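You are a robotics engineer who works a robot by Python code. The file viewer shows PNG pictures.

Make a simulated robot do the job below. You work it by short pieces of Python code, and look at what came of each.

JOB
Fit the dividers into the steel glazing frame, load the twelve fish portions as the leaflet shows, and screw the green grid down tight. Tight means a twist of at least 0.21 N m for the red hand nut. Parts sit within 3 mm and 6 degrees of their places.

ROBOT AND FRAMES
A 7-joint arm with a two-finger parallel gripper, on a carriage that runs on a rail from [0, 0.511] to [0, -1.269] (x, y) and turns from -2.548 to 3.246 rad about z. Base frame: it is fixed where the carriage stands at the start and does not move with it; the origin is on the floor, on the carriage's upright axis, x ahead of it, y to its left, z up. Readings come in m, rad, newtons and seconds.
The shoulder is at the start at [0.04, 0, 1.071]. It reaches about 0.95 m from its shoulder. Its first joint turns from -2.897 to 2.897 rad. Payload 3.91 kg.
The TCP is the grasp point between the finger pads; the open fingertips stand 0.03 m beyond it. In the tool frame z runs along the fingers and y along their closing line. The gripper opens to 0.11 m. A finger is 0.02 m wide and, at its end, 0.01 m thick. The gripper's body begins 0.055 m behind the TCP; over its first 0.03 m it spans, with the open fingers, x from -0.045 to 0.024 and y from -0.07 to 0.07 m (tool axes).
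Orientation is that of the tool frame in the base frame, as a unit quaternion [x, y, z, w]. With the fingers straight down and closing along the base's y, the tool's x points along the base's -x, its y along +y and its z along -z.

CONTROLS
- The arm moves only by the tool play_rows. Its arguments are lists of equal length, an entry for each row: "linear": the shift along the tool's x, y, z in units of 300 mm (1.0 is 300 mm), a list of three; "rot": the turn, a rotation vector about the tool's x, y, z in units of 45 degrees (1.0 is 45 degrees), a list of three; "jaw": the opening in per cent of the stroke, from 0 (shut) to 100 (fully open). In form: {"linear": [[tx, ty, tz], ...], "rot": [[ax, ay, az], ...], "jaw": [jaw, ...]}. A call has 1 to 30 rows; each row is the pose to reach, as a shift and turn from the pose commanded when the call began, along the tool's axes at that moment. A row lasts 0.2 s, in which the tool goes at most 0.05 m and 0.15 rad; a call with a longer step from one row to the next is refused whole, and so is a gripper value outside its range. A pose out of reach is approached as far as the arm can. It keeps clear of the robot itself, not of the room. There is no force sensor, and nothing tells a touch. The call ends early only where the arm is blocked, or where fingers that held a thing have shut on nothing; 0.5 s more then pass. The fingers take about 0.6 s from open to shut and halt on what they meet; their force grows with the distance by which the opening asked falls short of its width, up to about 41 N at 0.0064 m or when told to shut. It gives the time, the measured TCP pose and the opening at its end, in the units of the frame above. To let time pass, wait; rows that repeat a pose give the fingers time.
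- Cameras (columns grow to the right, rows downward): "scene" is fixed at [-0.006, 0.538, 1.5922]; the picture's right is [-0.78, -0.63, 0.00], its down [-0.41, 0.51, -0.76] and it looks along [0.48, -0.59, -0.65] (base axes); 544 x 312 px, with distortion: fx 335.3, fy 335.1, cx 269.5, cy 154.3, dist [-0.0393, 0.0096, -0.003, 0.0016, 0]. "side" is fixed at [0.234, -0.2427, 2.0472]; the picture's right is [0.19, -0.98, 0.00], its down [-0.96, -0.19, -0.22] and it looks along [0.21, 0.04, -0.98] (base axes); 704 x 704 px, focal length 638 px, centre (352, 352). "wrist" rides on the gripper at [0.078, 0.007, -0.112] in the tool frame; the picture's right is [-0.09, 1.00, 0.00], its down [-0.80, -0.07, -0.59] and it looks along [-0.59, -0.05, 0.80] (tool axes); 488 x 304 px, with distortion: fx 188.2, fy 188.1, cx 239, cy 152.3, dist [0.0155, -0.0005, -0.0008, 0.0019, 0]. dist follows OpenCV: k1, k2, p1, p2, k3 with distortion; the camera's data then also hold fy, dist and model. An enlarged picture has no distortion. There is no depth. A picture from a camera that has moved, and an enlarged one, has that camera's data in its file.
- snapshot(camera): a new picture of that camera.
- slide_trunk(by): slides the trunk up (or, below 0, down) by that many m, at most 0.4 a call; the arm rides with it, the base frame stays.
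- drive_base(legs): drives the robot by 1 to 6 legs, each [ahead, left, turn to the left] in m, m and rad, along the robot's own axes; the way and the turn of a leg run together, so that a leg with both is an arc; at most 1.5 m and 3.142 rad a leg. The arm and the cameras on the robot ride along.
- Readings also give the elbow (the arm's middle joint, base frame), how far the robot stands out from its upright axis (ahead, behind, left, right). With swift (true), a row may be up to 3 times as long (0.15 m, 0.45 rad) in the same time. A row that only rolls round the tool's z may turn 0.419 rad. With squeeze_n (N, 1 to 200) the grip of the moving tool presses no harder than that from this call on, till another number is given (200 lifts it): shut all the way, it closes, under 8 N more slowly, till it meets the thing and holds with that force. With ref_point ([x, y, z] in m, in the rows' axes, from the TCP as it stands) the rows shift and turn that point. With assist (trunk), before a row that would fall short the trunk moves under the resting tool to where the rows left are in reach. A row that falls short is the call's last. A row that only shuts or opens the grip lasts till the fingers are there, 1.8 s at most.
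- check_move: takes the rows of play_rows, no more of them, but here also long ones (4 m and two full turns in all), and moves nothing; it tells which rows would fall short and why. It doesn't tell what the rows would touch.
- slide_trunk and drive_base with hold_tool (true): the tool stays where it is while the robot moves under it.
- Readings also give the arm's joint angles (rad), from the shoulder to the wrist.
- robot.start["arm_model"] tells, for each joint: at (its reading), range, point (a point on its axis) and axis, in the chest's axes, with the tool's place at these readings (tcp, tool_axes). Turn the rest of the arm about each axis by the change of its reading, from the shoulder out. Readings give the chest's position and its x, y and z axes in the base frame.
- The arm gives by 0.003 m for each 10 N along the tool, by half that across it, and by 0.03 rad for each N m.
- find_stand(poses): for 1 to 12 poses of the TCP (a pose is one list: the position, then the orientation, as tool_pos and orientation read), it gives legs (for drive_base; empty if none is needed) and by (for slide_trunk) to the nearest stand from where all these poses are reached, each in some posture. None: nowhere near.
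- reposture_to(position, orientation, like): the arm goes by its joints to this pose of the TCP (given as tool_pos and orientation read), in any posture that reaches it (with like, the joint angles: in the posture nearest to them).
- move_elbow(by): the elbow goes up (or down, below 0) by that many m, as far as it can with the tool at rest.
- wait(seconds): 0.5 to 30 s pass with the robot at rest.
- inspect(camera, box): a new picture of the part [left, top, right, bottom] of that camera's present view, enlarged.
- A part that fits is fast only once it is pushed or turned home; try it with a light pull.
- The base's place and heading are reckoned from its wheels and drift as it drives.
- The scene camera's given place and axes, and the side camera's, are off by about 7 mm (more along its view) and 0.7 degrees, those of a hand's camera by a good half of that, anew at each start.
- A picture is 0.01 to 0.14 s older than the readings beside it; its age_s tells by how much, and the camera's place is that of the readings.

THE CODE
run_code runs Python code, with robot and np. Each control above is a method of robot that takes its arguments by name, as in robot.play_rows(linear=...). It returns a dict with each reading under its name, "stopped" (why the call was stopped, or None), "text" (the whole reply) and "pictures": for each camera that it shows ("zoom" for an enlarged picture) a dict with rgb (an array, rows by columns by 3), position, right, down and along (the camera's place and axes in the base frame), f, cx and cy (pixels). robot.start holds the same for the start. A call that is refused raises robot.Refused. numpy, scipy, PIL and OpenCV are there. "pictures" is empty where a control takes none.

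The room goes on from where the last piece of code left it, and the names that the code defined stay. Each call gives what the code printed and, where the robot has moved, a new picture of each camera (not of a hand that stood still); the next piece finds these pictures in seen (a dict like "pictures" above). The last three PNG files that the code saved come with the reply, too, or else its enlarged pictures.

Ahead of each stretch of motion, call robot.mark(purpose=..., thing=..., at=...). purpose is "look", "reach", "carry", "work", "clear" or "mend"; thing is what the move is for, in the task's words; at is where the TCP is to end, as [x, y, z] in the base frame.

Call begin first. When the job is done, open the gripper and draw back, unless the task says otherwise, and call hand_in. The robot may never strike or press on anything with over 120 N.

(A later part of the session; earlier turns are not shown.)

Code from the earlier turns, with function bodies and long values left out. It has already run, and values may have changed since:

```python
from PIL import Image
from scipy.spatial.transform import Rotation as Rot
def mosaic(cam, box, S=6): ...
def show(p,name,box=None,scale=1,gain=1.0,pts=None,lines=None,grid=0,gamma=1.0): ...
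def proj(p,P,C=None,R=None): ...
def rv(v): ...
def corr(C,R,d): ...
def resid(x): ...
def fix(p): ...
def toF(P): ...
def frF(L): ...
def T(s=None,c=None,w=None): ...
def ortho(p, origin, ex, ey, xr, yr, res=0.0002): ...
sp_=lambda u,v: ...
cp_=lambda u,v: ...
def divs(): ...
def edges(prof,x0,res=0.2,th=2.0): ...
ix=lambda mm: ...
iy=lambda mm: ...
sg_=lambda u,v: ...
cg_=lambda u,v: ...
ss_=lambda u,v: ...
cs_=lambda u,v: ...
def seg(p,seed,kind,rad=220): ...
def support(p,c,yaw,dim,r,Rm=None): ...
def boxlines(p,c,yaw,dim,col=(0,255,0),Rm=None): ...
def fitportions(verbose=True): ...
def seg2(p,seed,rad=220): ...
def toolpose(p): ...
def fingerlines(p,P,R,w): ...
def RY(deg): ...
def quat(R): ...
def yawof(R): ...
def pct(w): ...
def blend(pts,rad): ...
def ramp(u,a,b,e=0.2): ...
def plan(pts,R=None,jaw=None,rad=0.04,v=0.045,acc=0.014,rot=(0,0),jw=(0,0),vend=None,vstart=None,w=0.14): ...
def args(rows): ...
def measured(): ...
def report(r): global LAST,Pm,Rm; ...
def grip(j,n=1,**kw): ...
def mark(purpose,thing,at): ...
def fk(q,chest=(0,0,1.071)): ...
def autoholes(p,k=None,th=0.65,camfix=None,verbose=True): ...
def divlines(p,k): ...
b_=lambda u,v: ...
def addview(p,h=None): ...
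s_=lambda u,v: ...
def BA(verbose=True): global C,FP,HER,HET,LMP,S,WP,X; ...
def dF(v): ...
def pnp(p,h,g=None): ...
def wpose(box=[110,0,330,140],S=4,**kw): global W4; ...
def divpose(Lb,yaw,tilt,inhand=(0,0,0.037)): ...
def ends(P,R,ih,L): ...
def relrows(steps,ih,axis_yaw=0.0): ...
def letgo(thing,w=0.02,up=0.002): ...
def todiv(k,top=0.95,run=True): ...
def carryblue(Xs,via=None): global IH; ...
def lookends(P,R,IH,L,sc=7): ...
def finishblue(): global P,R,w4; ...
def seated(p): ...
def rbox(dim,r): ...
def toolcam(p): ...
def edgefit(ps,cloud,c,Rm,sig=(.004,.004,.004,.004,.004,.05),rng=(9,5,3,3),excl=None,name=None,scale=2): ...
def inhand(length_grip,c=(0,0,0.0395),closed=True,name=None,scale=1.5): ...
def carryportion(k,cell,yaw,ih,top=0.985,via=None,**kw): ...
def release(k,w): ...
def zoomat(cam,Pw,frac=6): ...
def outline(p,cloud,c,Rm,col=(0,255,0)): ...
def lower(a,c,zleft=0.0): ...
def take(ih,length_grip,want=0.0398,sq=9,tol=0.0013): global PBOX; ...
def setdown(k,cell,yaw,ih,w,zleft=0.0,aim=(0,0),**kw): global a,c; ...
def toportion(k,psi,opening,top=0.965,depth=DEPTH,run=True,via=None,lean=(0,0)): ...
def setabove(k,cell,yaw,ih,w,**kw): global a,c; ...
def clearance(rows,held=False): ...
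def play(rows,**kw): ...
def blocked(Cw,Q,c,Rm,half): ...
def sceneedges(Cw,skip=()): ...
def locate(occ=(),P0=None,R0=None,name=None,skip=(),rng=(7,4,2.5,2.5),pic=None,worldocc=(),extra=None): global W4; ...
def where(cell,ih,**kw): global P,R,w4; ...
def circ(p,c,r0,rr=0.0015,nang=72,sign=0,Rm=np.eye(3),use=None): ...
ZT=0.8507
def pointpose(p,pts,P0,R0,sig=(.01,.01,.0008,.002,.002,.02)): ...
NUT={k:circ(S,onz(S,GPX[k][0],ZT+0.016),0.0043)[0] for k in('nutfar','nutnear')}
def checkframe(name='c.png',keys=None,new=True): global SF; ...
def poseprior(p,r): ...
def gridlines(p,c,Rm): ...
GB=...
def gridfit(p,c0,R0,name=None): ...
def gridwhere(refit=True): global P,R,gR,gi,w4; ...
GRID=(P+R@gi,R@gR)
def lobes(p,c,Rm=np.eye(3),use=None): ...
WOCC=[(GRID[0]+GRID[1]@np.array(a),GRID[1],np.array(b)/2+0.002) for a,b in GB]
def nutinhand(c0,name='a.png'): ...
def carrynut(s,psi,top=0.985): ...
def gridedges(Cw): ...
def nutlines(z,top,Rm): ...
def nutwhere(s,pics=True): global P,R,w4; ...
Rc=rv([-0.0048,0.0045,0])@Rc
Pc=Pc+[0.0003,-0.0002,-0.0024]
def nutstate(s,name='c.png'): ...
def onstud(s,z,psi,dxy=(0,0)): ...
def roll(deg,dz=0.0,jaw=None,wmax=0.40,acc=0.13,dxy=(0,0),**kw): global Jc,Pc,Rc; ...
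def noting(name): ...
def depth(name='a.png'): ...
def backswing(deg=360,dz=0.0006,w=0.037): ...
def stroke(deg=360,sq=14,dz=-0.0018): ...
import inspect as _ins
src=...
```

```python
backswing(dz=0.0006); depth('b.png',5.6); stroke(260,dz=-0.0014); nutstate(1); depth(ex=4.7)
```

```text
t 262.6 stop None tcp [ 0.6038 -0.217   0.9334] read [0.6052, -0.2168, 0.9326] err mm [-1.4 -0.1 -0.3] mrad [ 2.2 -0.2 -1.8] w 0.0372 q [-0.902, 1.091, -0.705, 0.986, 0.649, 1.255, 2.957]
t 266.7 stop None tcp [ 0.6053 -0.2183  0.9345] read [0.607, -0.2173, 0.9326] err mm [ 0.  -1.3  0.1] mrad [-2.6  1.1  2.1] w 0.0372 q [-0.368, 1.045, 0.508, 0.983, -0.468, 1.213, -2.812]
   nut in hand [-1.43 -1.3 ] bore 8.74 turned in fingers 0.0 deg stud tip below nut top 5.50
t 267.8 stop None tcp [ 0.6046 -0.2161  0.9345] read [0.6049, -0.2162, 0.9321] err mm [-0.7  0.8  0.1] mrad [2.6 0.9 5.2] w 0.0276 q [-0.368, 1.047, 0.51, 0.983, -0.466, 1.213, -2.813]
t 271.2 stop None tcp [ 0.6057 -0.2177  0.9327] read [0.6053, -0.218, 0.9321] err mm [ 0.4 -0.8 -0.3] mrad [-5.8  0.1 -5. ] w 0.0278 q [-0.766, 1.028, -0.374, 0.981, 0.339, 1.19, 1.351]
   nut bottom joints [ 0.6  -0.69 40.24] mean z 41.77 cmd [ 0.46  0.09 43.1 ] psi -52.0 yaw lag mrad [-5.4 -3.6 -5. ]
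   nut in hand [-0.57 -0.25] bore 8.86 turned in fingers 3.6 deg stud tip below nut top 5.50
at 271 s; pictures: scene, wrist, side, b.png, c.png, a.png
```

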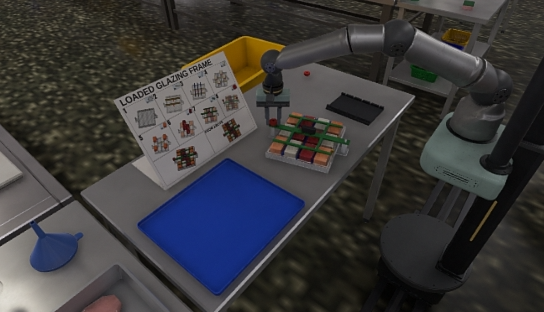

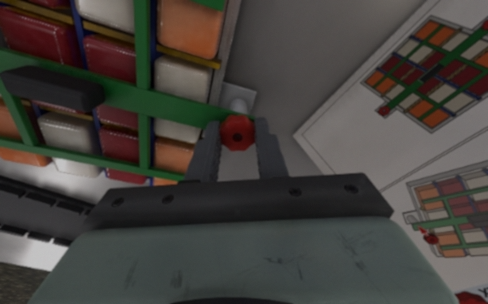

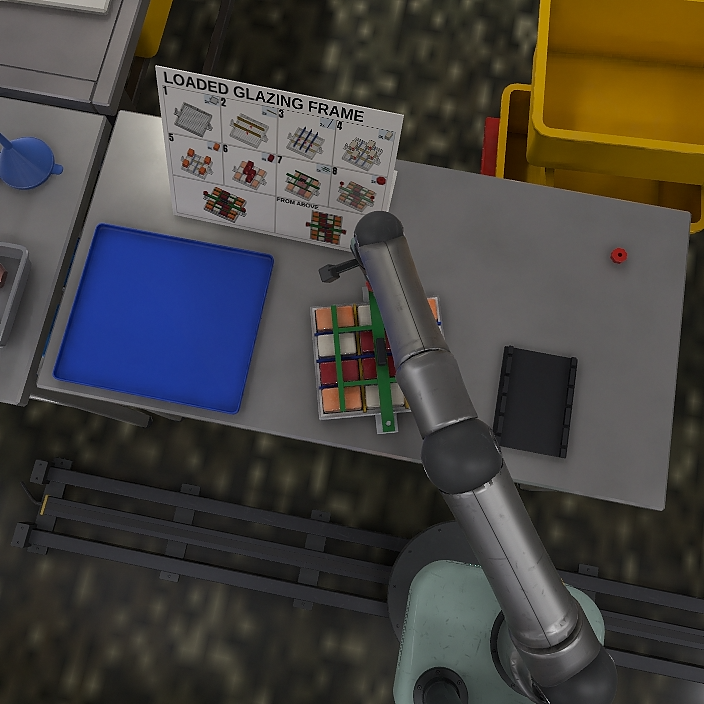

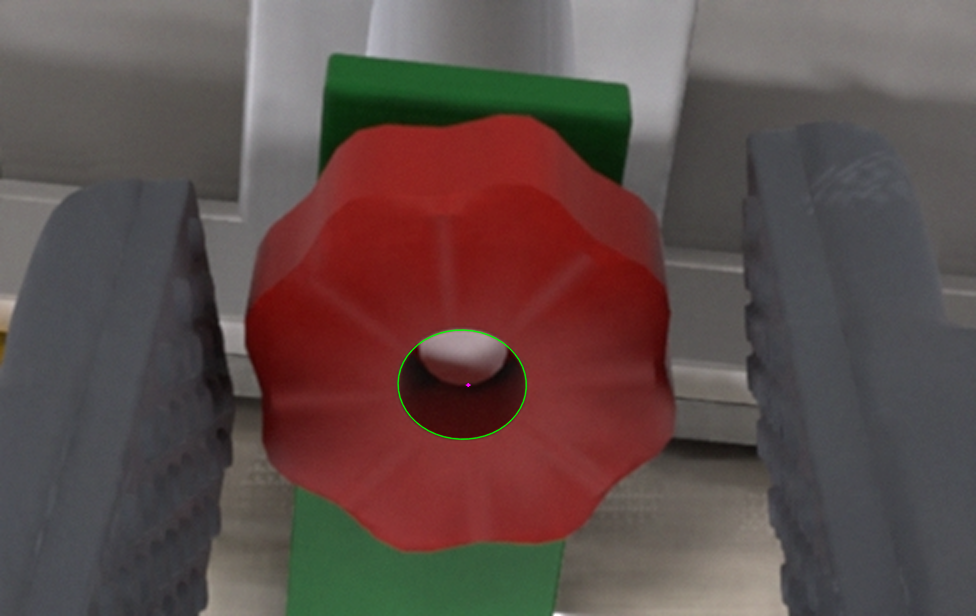

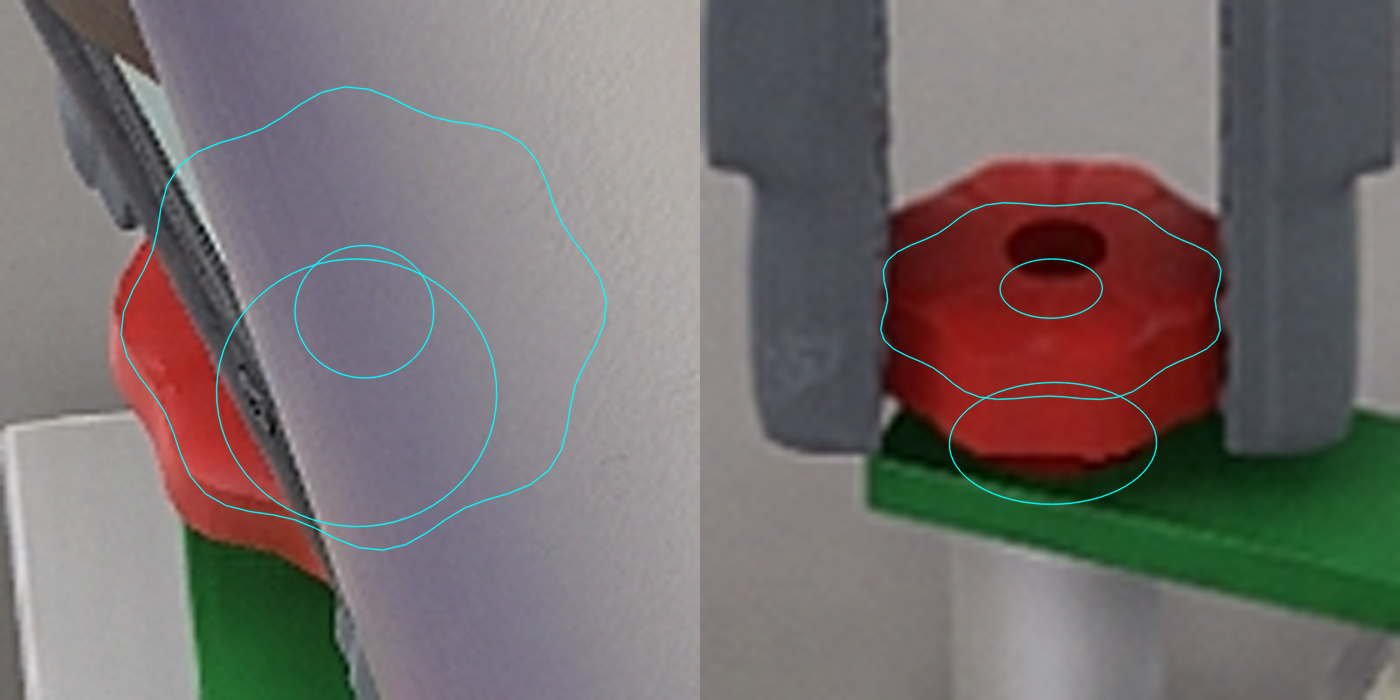

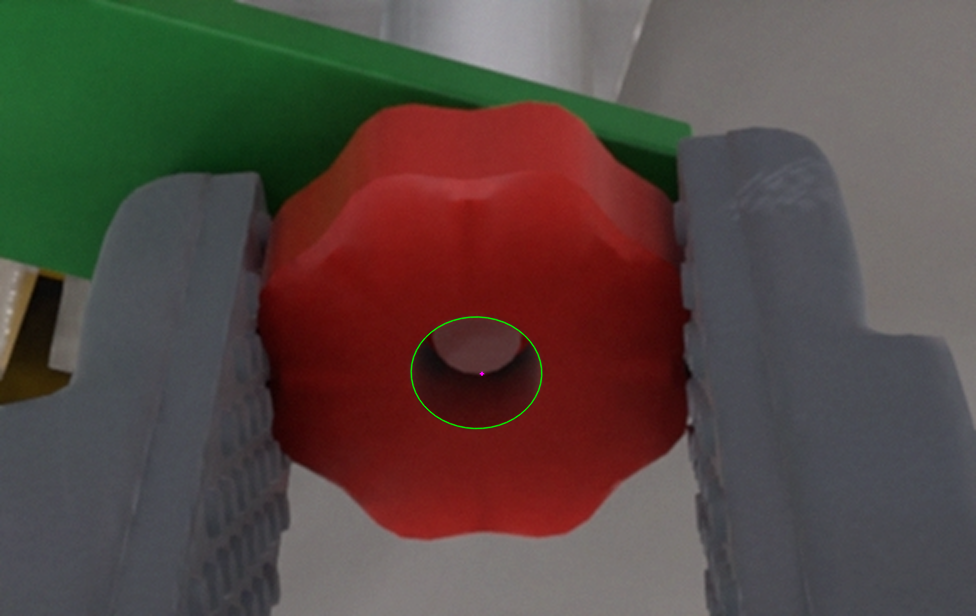

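```python
def avgzoom(cam,P,n=8):
    zs=[zoomat(cam,P) for _ in range(n)]; z=dict(zs[0]); z['rgb']=np.mean([q['rgb'].astype(np.float32) for q in zs],0); 
    print('frames differ by',np.abs(zs[0]['rgb'].astype(float)-zs[1]['rgb']).mean()); z['rgb']=z['rgb'].round().astype(np.uint8); return z
z=avgzoom('scene',frF([.13,0,.05]),3); v=proj(z,frF([.13,0,.04])); hw=60
print(z['rgb'].shape,z['f'])
an=np.linspace(0,2*np.pi,49); E=np.c_[np.cos(an),np.sin(an),0*an]
def ring(z,c,r): 
    c1=proj(z,np.array([frF(q) for q in np.array(c)+r*E])); return list(zip(c1,c1[1:]))
box=[int(v[0])-hw,int(v[1])-hw,int(v[0])+hw,int(v[1])+hw]
A=show(z,None,box,6,gain=2.6)
B=show(z,None,box,6,gain=2.6,lines=nutlines(z,frF([.13,0,.0592]),Rc))
Image.fromarray(np.hstack([A,B])).save('a.png')
P2=np.array(NUT['nutfar'][:3],float); print(NUT)
z2=zoomat('scene',P2); v=proj(z2,P2); hw=40; box=[int(v[0])-hw,int(v[1])-hw,int(v[0])+hw,int(v[1])+hw]
Image.fromarray(np.hstack([show(z2,None,box,9,gain=2.2),show(z2,None,box,9,gain=2.2,lines=nutlines(z2,P2,RY(-2.5)))])).save('b.png')
```

```text
frames differ by 0.8003797458473836
(314, 544, 3) 2020.7
{'nutfar': array([ 0.7713, -0.6781,  0.8667]), 'nutnear': array([ 0.6529, -0.7152,  0.8667])}
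at 271 s; pictures: a.png, b.png
```

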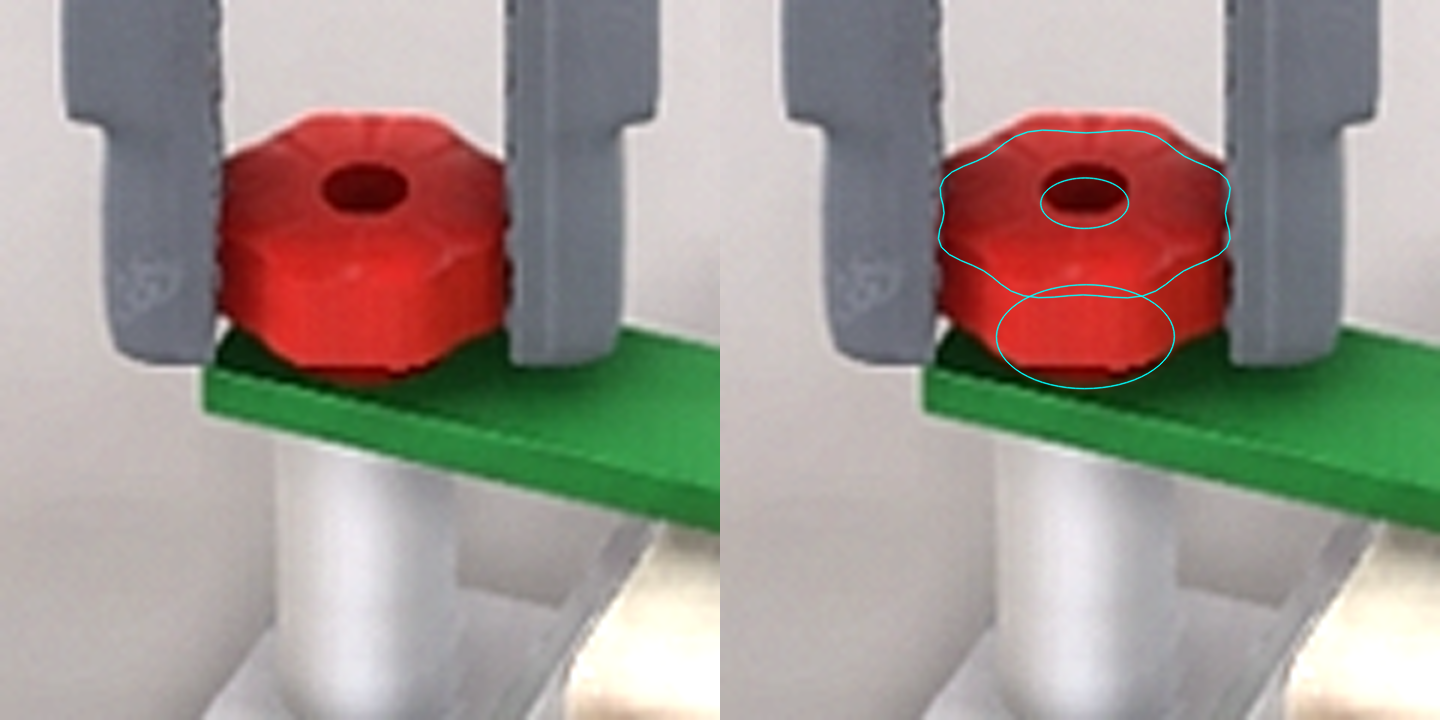

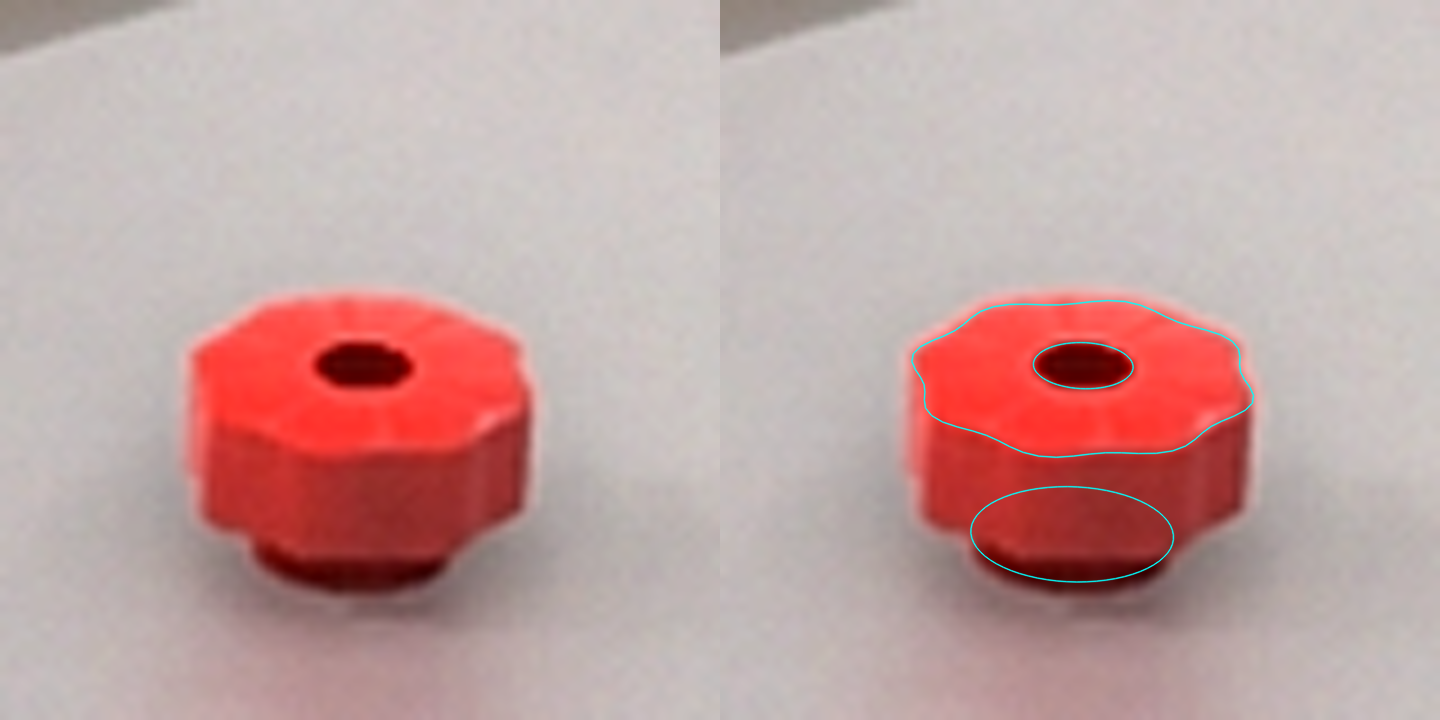

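```python
print(GRID); print(GB); print(len(WOCC)); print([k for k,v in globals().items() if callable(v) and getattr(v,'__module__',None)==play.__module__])
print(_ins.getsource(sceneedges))
Wa=mosaic('wrist',[0,0,488,260],S=3); show(Wa,'a.png',gain=1.4)
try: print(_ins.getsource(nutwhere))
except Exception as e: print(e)
```

```text
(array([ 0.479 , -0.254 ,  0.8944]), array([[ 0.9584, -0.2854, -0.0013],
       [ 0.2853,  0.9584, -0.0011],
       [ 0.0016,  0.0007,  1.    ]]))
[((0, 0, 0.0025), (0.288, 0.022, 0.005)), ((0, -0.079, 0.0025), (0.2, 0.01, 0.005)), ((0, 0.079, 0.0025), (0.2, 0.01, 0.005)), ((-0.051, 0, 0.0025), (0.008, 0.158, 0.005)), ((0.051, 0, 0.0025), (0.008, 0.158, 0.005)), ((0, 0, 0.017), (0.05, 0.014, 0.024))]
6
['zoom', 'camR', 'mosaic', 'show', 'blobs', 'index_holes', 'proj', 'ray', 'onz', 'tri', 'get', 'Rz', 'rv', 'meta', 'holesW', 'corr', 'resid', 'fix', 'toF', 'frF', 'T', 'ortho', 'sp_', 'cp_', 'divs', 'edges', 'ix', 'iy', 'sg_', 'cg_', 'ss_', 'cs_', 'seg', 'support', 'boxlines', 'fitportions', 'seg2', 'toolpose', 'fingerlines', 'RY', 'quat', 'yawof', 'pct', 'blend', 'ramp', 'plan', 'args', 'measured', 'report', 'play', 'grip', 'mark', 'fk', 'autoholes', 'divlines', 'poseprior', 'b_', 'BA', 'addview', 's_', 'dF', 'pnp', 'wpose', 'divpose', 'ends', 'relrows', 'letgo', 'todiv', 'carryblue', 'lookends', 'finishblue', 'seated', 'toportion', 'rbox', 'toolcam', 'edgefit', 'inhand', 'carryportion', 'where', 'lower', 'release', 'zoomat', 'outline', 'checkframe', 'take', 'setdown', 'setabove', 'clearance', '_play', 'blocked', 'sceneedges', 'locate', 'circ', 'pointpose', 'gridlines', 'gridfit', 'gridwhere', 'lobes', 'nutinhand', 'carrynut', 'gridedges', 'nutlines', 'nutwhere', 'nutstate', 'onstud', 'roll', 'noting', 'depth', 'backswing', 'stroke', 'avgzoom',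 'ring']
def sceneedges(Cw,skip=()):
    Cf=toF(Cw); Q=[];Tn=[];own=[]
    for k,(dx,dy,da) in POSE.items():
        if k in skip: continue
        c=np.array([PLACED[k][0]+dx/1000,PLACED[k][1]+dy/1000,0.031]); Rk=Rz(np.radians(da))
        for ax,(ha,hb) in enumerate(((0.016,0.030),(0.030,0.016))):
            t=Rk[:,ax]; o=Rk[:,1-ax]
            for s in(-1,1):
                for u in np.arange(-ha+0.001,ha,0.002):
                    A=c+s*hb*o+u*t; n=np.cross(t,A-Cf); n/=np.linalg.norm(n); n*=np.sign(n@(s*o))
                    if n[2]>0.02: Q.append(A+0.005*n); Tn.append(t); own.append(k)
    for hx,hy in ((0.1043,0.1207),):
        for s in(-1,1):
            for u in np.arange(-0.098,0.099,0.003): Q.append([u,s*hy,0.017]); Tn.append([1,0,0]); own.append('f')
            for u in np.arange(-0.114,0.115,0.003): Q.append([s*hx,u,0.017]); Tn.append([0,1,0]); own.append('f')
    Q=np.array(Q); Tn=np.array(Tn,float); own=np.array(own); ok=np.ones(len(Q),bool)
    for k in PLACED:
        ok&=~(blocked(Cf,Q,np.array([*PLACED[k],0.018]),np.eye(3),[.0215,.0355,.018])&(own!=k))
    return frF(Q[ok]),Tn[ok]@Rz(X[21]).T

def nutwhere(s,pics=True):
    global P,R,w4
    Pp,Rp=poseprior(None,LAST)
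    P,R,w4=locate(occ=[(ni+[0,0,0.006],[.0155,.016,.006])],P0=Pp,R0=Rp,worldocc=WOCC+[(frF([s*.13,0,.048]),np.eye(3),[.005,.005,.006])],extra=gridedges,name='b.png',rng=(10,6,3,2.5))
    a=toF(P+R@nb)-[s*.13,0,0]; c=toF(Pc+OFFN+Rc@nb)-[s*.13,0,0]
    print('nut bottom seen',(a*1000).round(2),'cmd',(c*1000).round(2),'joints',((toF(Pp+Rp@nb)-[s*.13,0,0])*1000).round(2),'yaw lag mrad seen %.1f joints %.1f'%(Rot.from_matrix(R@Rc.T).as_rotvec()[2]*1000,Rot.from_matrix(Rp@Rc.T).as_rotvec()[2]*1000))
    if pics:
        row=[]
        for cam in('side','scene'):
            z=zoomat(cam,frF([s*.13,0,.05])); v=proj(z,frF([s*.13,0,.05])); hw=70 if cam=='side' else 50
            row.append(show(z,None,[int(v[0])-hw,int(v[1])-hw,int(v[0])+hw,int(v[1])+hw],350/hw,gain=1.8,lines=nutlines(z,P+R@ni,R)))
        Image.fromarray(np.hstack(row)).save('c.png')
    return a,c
at 271 s; pictures: a.png
```

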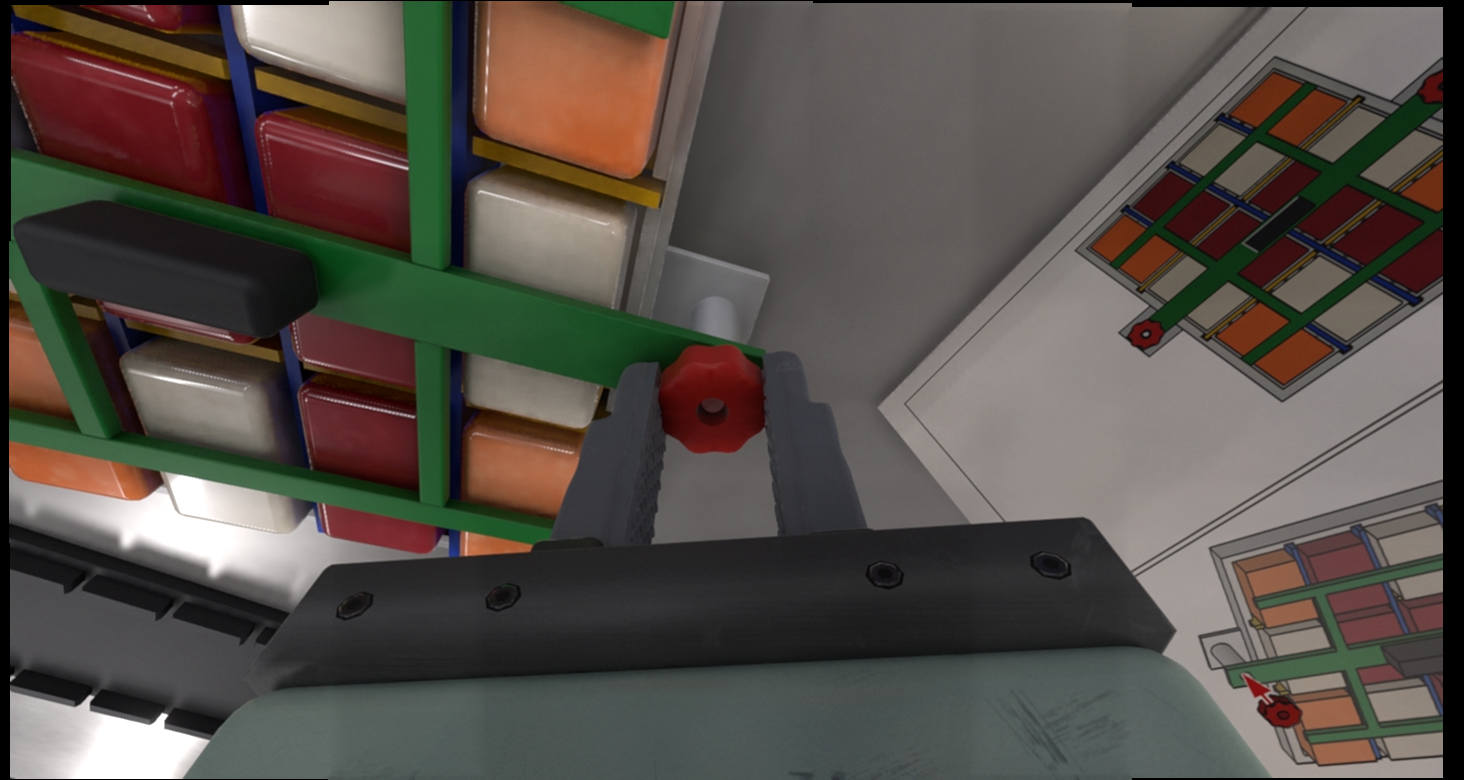

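```python
gs=_ins.getsource(gridfit).replace('def gridfit(','def gridfit2(').replace("for c_,h in [([-0.0105","ok&=~blocked(HET,tf(d,Q),c0+R0@[0,0,.018],R0,[.03,.0095,.013])\n    for c_,h in [([0,0,.023],[.018,.018,.009]),([-0.0105").replace("print('grid in hand'","(lambda *a:print('   fit',a[-2:]))('grid in hand'").replace("(12,5,2,2)","(14,8,5,3,2,2)")
exec(gs)
def twist(name='b.png',pic=None):
    global Wa
    Wa=pic or mosaic('wrist',[0,0,488,260],S=3)
    c,Rg=gridfit2(Wa,(GRID[0]-Pc)@Rc,Rc.T@GRID[1],name)
    Rh=GRID[1]@Rg.T; Ph=GRID[0]-Rh@c
    e=Rot.from_matrix(Rh@Rc.T).as_rotvec()*1000
    zt=(c@Rg[:,2]+0.005)/Rg[2,2]
    print('   hand vs cmd mm',((Ph-Pc)*1000).round(2),'mrad',e.round(1),'psi seen %.2f cmd %.2f'%(yawof(Rh),yawof(Rc)),'grid top at tool z %.2f'%(zt*1000)); return e[2],yawof(Rh)
twist(pic=Wa)
```

```text
fit ('px 0.25', 351)
   hand vs cmd mm [-0.12 -0.81 -0.97] mrad [-5.  -0.1 -3.1] psi seen -52.18 cmd -52.00 grid top at tool z 32.35
at 271 s; pictures: b.png
```

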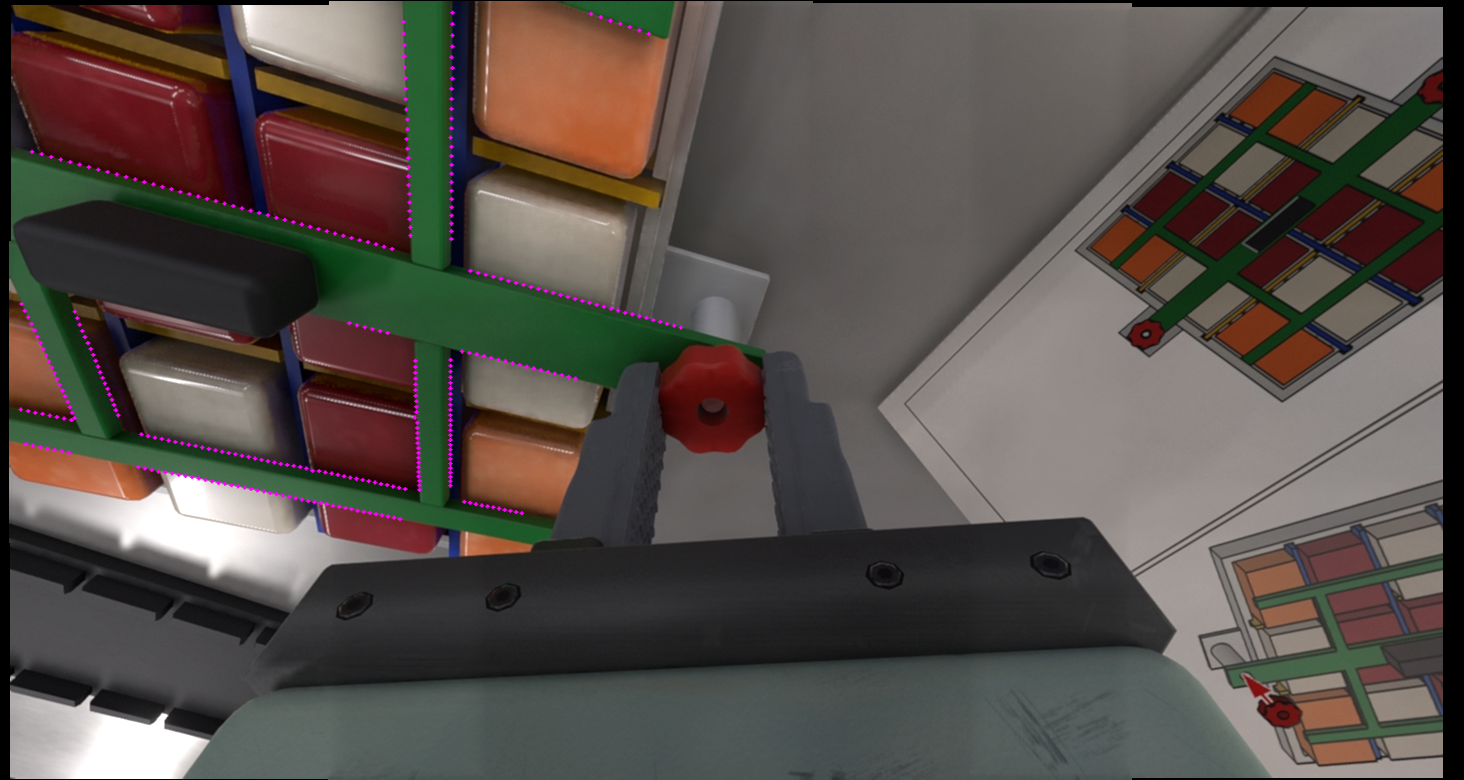

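```python
roll(13,squeeze_n=22,acc=0.04,wmax=0.07); nutstate(1); depth(ex=5.4); twist()
```

```text
t 272.5 stop None tcp [ 0.6041 -0.2169  0.9321] read [0.605, -0.2174, 0.9321] err mm [-1.2  0.  -0.9] mrad [-2.6  4.5 16.5] w 0.0282 q [-0.798, 1.038, -0.445, 0.981, 0.408, 1.204, 1.527]
   nut bottom joints [-0.29  1.05 41.17] mean z 41.88 cmd [ 0.49  0.1  43.1 ] psi -65.0 yaw lag mrad [15.6 12.8 16.5]
   nut in hand [-1.67 -0.2 ] bore 8.86 turned in fingers -7.9 deg stud tip below nut top 5.45
   fit ('px 0.26', 339)
   hand vs cmd mm [-0.73  0.01 -0.8 ] mrad [-2.1  0.9 18. ] psi seen -63.97 cmd -65.00 grid top at tool z 32.52
at 272 s; pictures: scene, wrist, side, c.png, a.png, b.png
```

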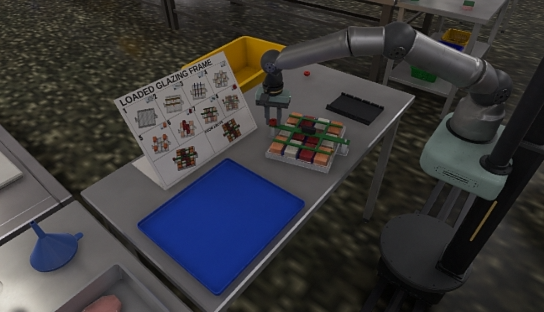

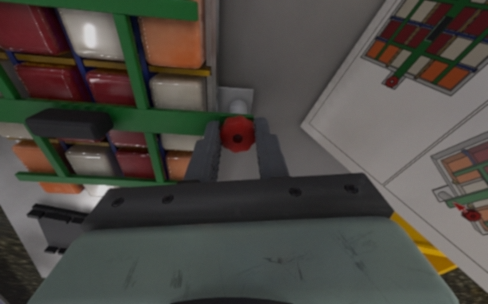

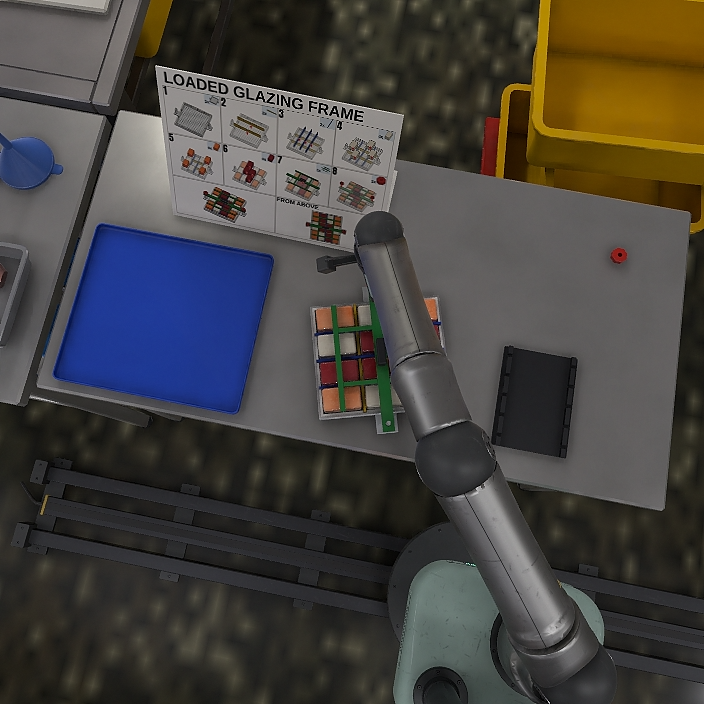

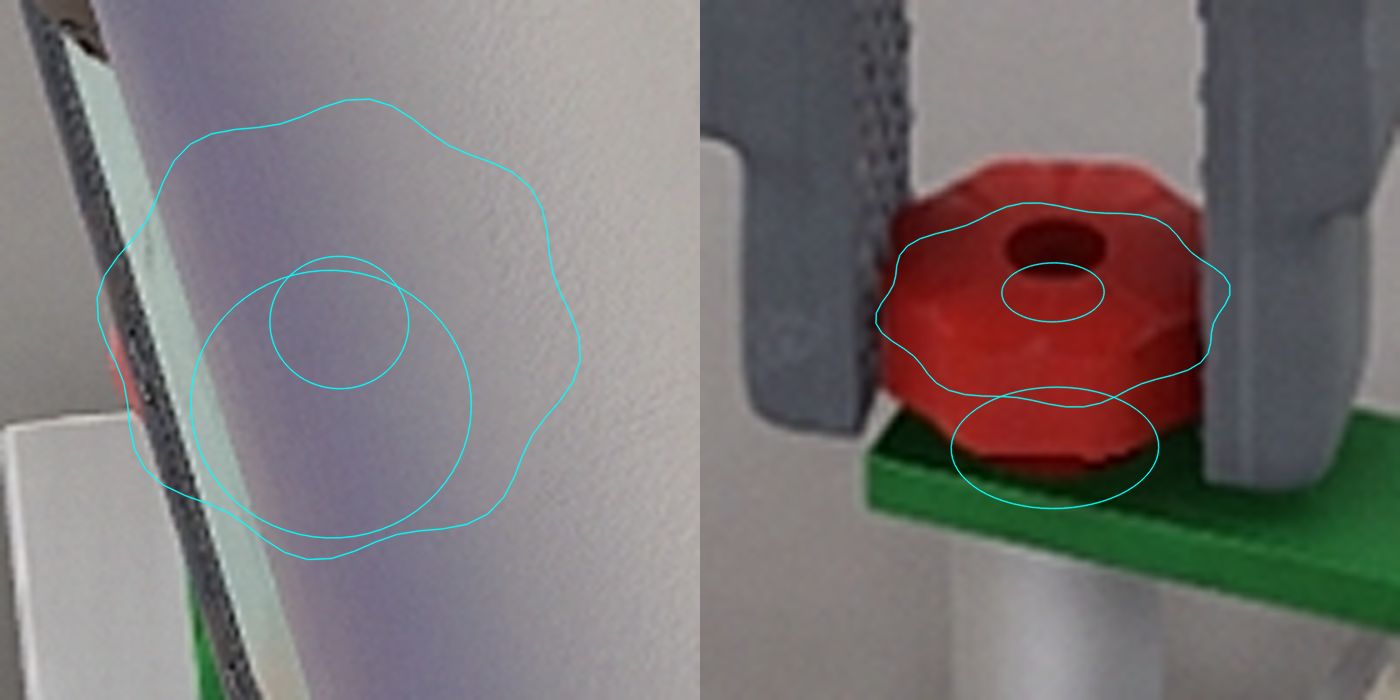

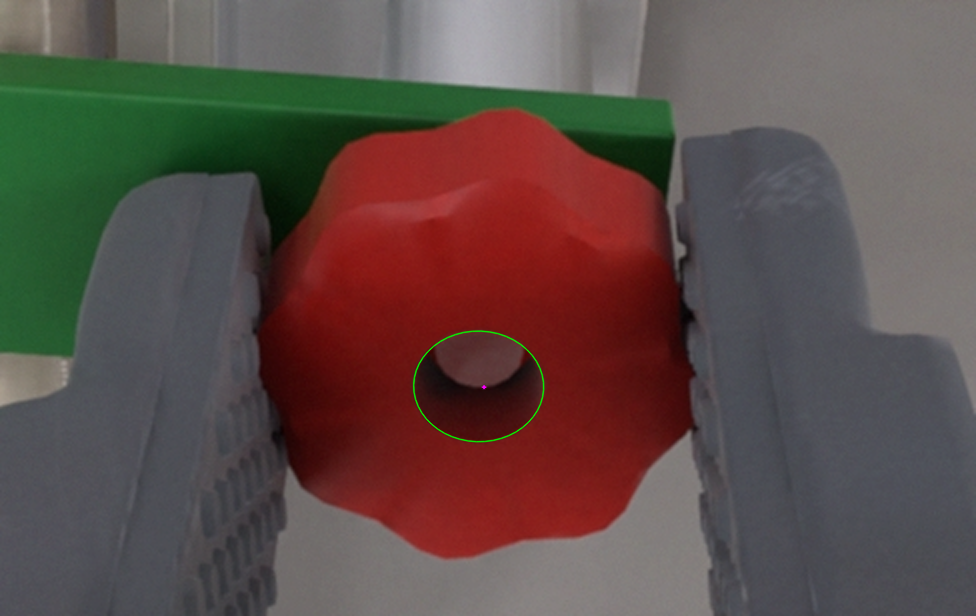

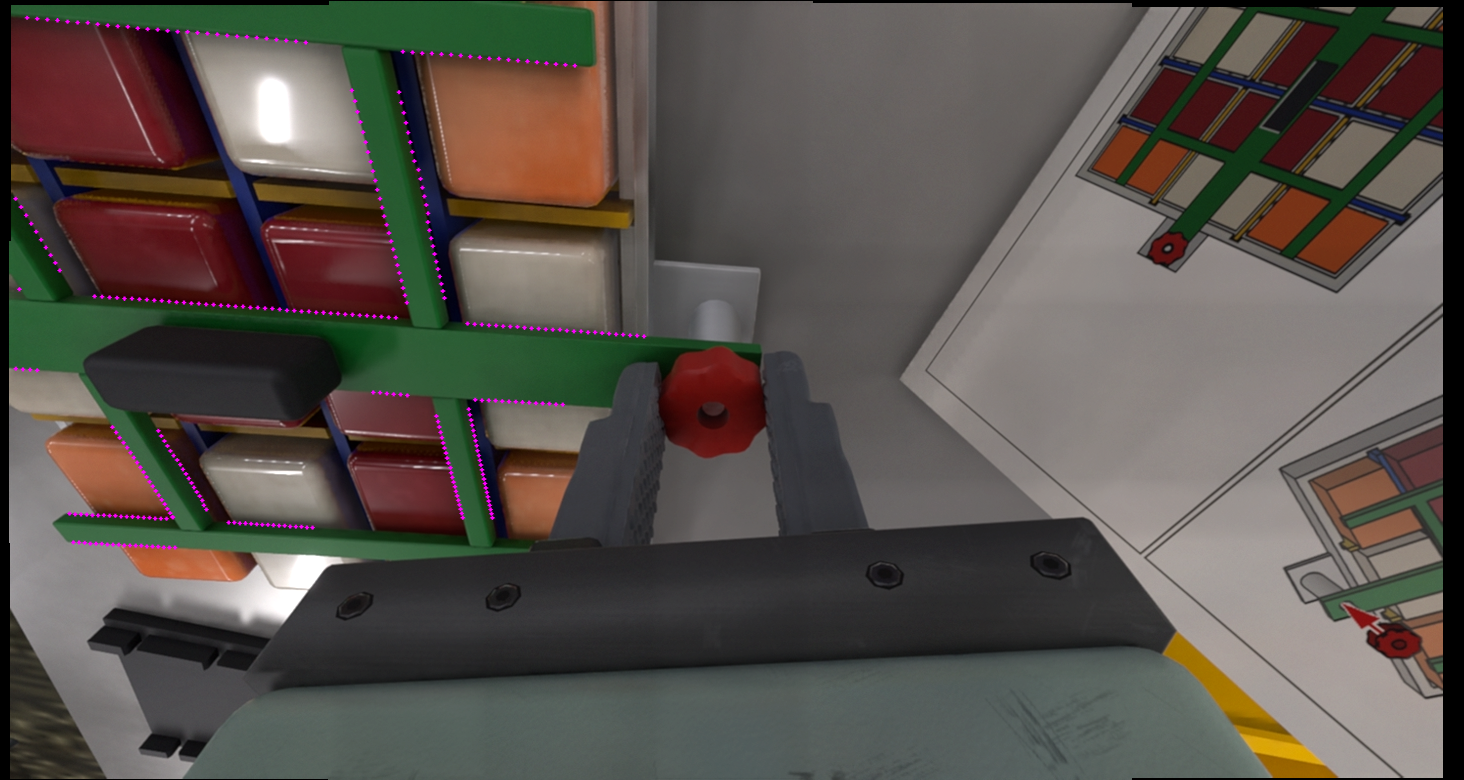

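```python
mark('clear','red hand nut',Pc+[0,0,0.03])
grip(pct(0.040),squeeze_n=200)
G=np.r_[NUT['nutfar'][:2],ZT+0.034]
for top in (0.975,0.97):
  for zz in (0.945,0.935,0.925):
    rows=plan([[Pc[0],Pc[1],top],[G[0],G[1],zz],G],RY(87.5),pct(0.044),rad=[(top-Pc[2]-0.021,0.06),(0.08,zz-G[2]-0.02)],rot=(0.02,0.025),vend=(0.018,0.009))
    print(top,zz,len(rows),clearance(rows,held=False),robot.check_move(**args(rows[:30]))['text'])
print(np.array([np.r_[toF(r[0])*1000,yawof(r[1])] for r in rows]).round(0))
```

```text
t 273.0 stop None tcp [ 0.6051 -0.2153  0.9328] read [0.6057, -0.2157, 0.9321] err mm [-0.2  1.6 -0.1] mrad [0.5 0.6 1.7] w 0.0401 q [-0.799, 1.035, -0.449, 0.984, 0.412, 1.197, 1.539]
0.975 0.945 26 0.04058020720617213 every row is in reach
0.975 0.935 26 0.04056947546218734 every row is in reach
0.975 0.925 26 0.040558408135840905 every row is in reach
0.97 0.945 26 0.04057458800649964 every row is in reach
0.97 0.935 26 0.040563285667442446 every row is in reach
0.97 0.925 26 0.04055130320817982 every row is in reach
[[ 131.   -0.   84.  -65.]
 [ 131.   -4.  104.  -65.]
 [ 133.  -37.  110.  -61.]
 [ 135.  -70.  107.  -54.]
 [ 136.  -94.  105.  -46.]
 [ 137. -114.  103.  -38.]
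 [ 138. -135.  101.  -30.]
 [ 139. -155.  100.  -22.]
 [ 141. -176.   98.  -15.]
 [ 142. -196.   96.   -7.]
 [ 143. -217.   94.    1.]
 [ 144. -237.   92.    9.]
 [ 145. -258.   90.   17.]
 [ 146. -279.   88.   25.]
 [ 148. -299.   86.   32.]
 [ 149. -320.   84.   40.]
 [ 150. -340.   83.   48.]
 [ 151. -361.   81.   56.]
 [ 152. -381.   79.   64.]
 [ 153. -402.   77.   72.]
 [ 155. -429.   74.   80.]
 [ 157. -464.   67.   86.]
 [ 158. -486.   56.   87.]
 [ 158. -489.   44.   87.]
 [ 158. -489.   35.   87.]
 [ 158. -489.   29.   87.]]
at 273 s; pictures: scene, wrist, side
```

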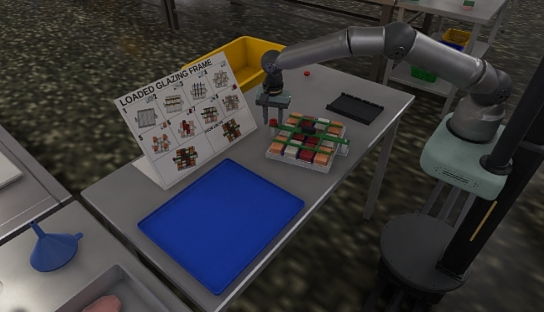

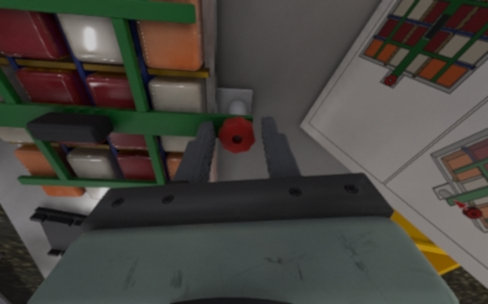

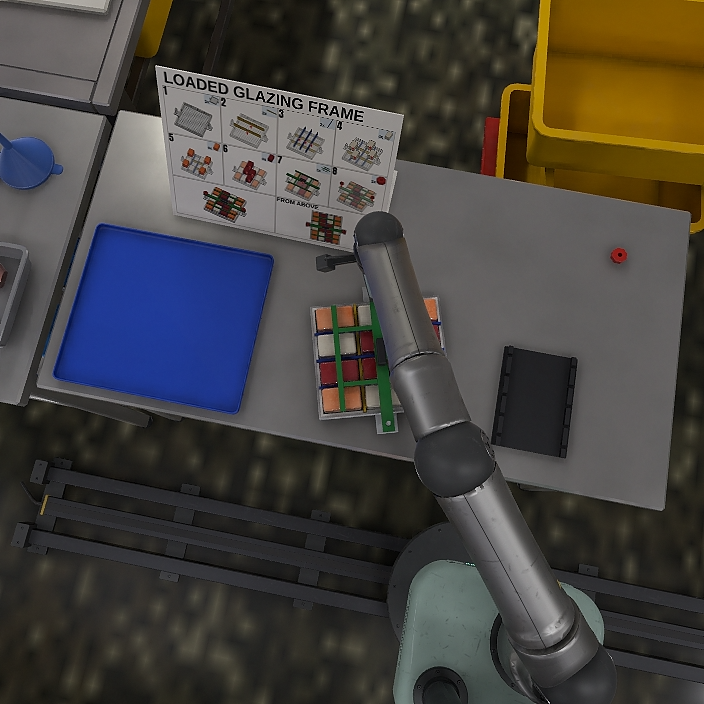

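```python
mark('reach','red hand nut',G)
rows=plan([[Pc[0],Pc[1],0.972],[G[0],G[1],0.942],G],RY(87.5),pct(0.044),rad=[(0.022,0.06),(0.08,0.036)],rot=(0.02,0.025),vend=(0.018,0.009))
play(rows)
c2,ph2=nutinhand([0,0,0.018])
z2=zoomat('scene',NUT['nutfar']); v=proj(z2,NUT['nutfar']); hw=60; show(z2,'b.png',[int(v[0])-hw,int(v[1])-hw,int(v[0])+hw,int(v[1])+hw],6,gain=2.0);
```

```text
rows 26 leaflet clearance 0.041 every row is in reach
t 278.6 stop None tcp [ 0.7711 -0.6777  0.8828] read [0.7723, -0.6772, 0.8828] err mm [-0.2  0.4 -1.9] mrad [ 0.3  3.5 -0.4] w 0.0432 q [0.127, 1.309, 0.089, 0.492, -0.087, 1.346, -1.607]
nut top in hand [-1.57  0.68 18.  ] bore 8.73 lobe deg 22.2 outline [14.65 -0.09 -0.04 -0.67  0.03]
at 279 s; pictures: scene, wrist, side, a.png, b.png
```

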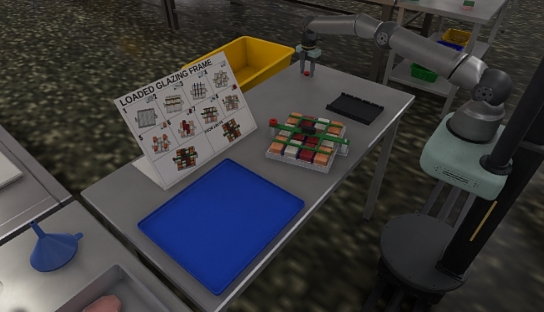

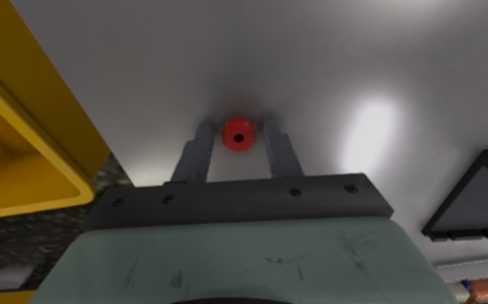

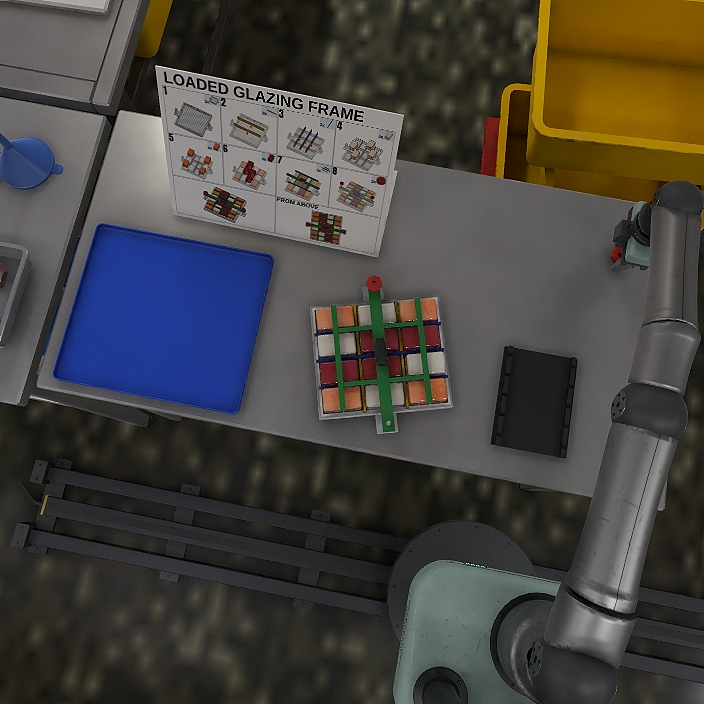

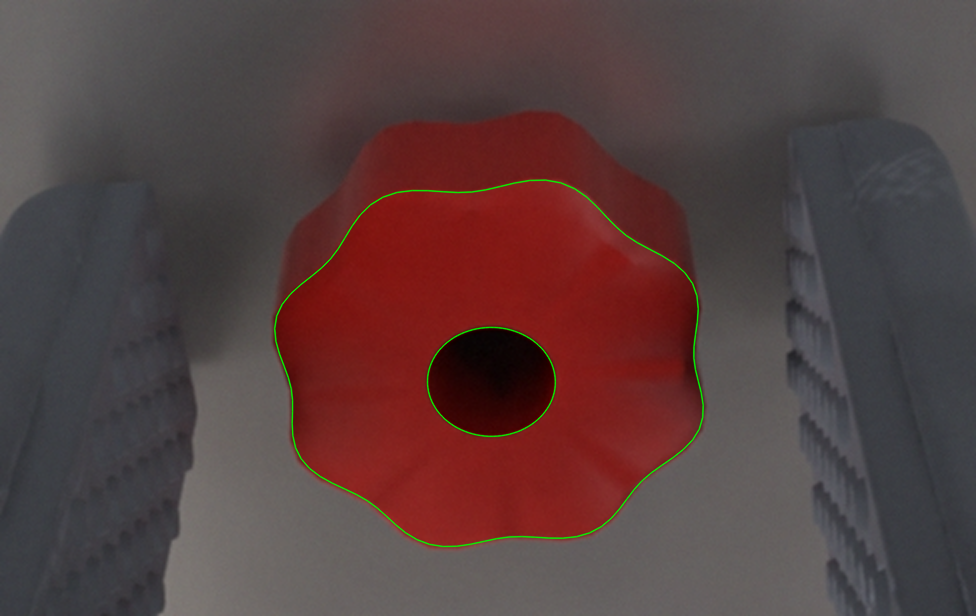

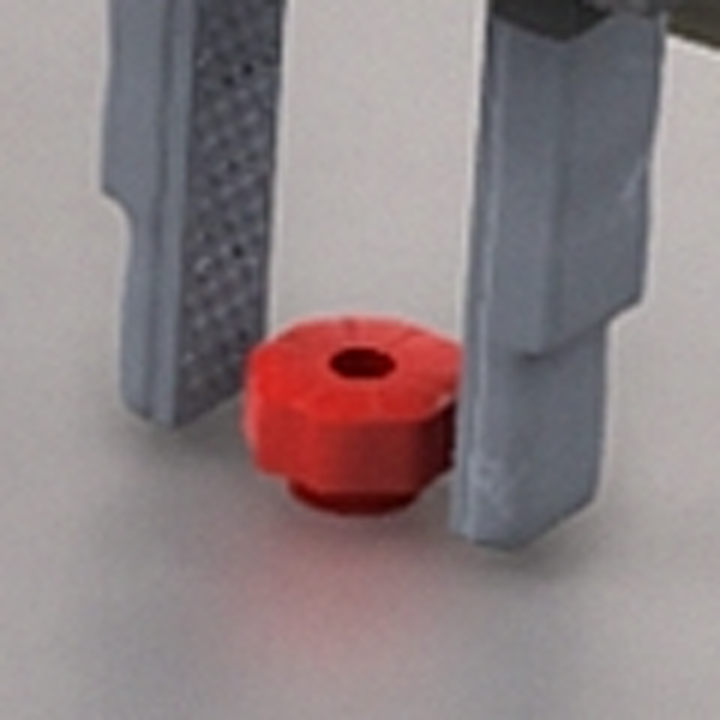

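```python
play([(Pc+Rc@np.array([-0.0011,0.0005,0]),Rc,pct(0.036))])
r=grip(0,squeeze_n=14)
c2,ph2=nutinhand([0,0,0.0177])
checkframe('c.png')
z=zoomat('side',frF([-.13,0,.05])); v=proj(z,frF([-.13,0,.05])); hw=70
A=show(z,None,[int(v[0])-hw,int(v[1])-hw,int(v[0])+hw,int(v[1])+hw],5,gain=1.6,lines=ring(z,[-.13,0,.055],.003))
z=zoomat('scene',frF([-.13,0,.05])); v=proj(z,frF([-.13,0,.05])); hw=50
B=show(z,None,[int(v[0])-hw,int(v[1])-hw,int(v[0])+hw,int(v[1])+hw],7,gain=1.6,lines=ring(z,[-.13,0,.055],.003))
Image.fromarray(np.hstack([A,B])).save('b.png')
```

```text
t 279.3 stop None tcp [ 0.7716 -0.6762  0.8841] read [0.7719, -0.6772, 0.8832] err mm [ 0.8  0.8 -0.6] mrad [ 1.7  3.  -0.4] w 0.0365 q [0.126, 1.302, 0.089, 0.504, -0.087, 1.34, -1.606]
t 280.3 stop None tcp [ 0.7716 -0.6762  0.884 ] read [0.7718, -0.6773, 0.8831] err mm [ 0.8  0.8 -0.7] mrad [ 1.7  3.1 -0.3] w 0.0273 q [0.126, 1.302, 0.089, 0.504, -0.087, 1.34, -1.606]
nut top in hand [-0.14 -0.07 17.7 ] bore 8.68 lobe deg 22.3 outline [14.43 -0.25 -0.04 -0.64  0.01]
w2 (0.0255, 0.079) off mm [0.44 0.54] deg 0.2 px 0.16 41
w1 (0.0765, 0) off mm [-0.71 -1.07] deg 0.1 px 0.07 27
w3 (-0.0255, -0.079) off mm [-0.91 -2.34] deg -0.0 px 0.21 33
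w4 (-0.0765, 0) off mm [1.61 0.56] deg -0.1 px 0.13 28
o1 (0.0765, -0.079) off mm [-0.16 -0.49] deg -0.0 px 0.20 32
o2 (0.0765, 0.079) off mm [ 0.76 -0.84] deg -0.1 px 0.24 43
o3 (-0.0765, -0.079) off mm [ 0.9  -0.38] deg -1.7 px 0.45 32
o4 (-0.0765, 0.079) off mm [0.62 0.45] deg 0.1 px 0.22 43
r4 (0.0255, -0.079) off mm [-0.32  1.78] deg 0.0 px 0.19 32
r2 (-0.0255, 0.079) off mm [-1.66  0.23] deg -0.1 px 0.74 44
r3 (0.0255, 0.0) off mm [-1.44 -0.18] deg 0.1 px 0.12 25
r1 (-0.0255, 0.0) off mm [-0.59  1.13] deg 0.1 px 0.21 27
at 280 s; pictures: scene, wrist, side, a.png, c.png, b.png
```

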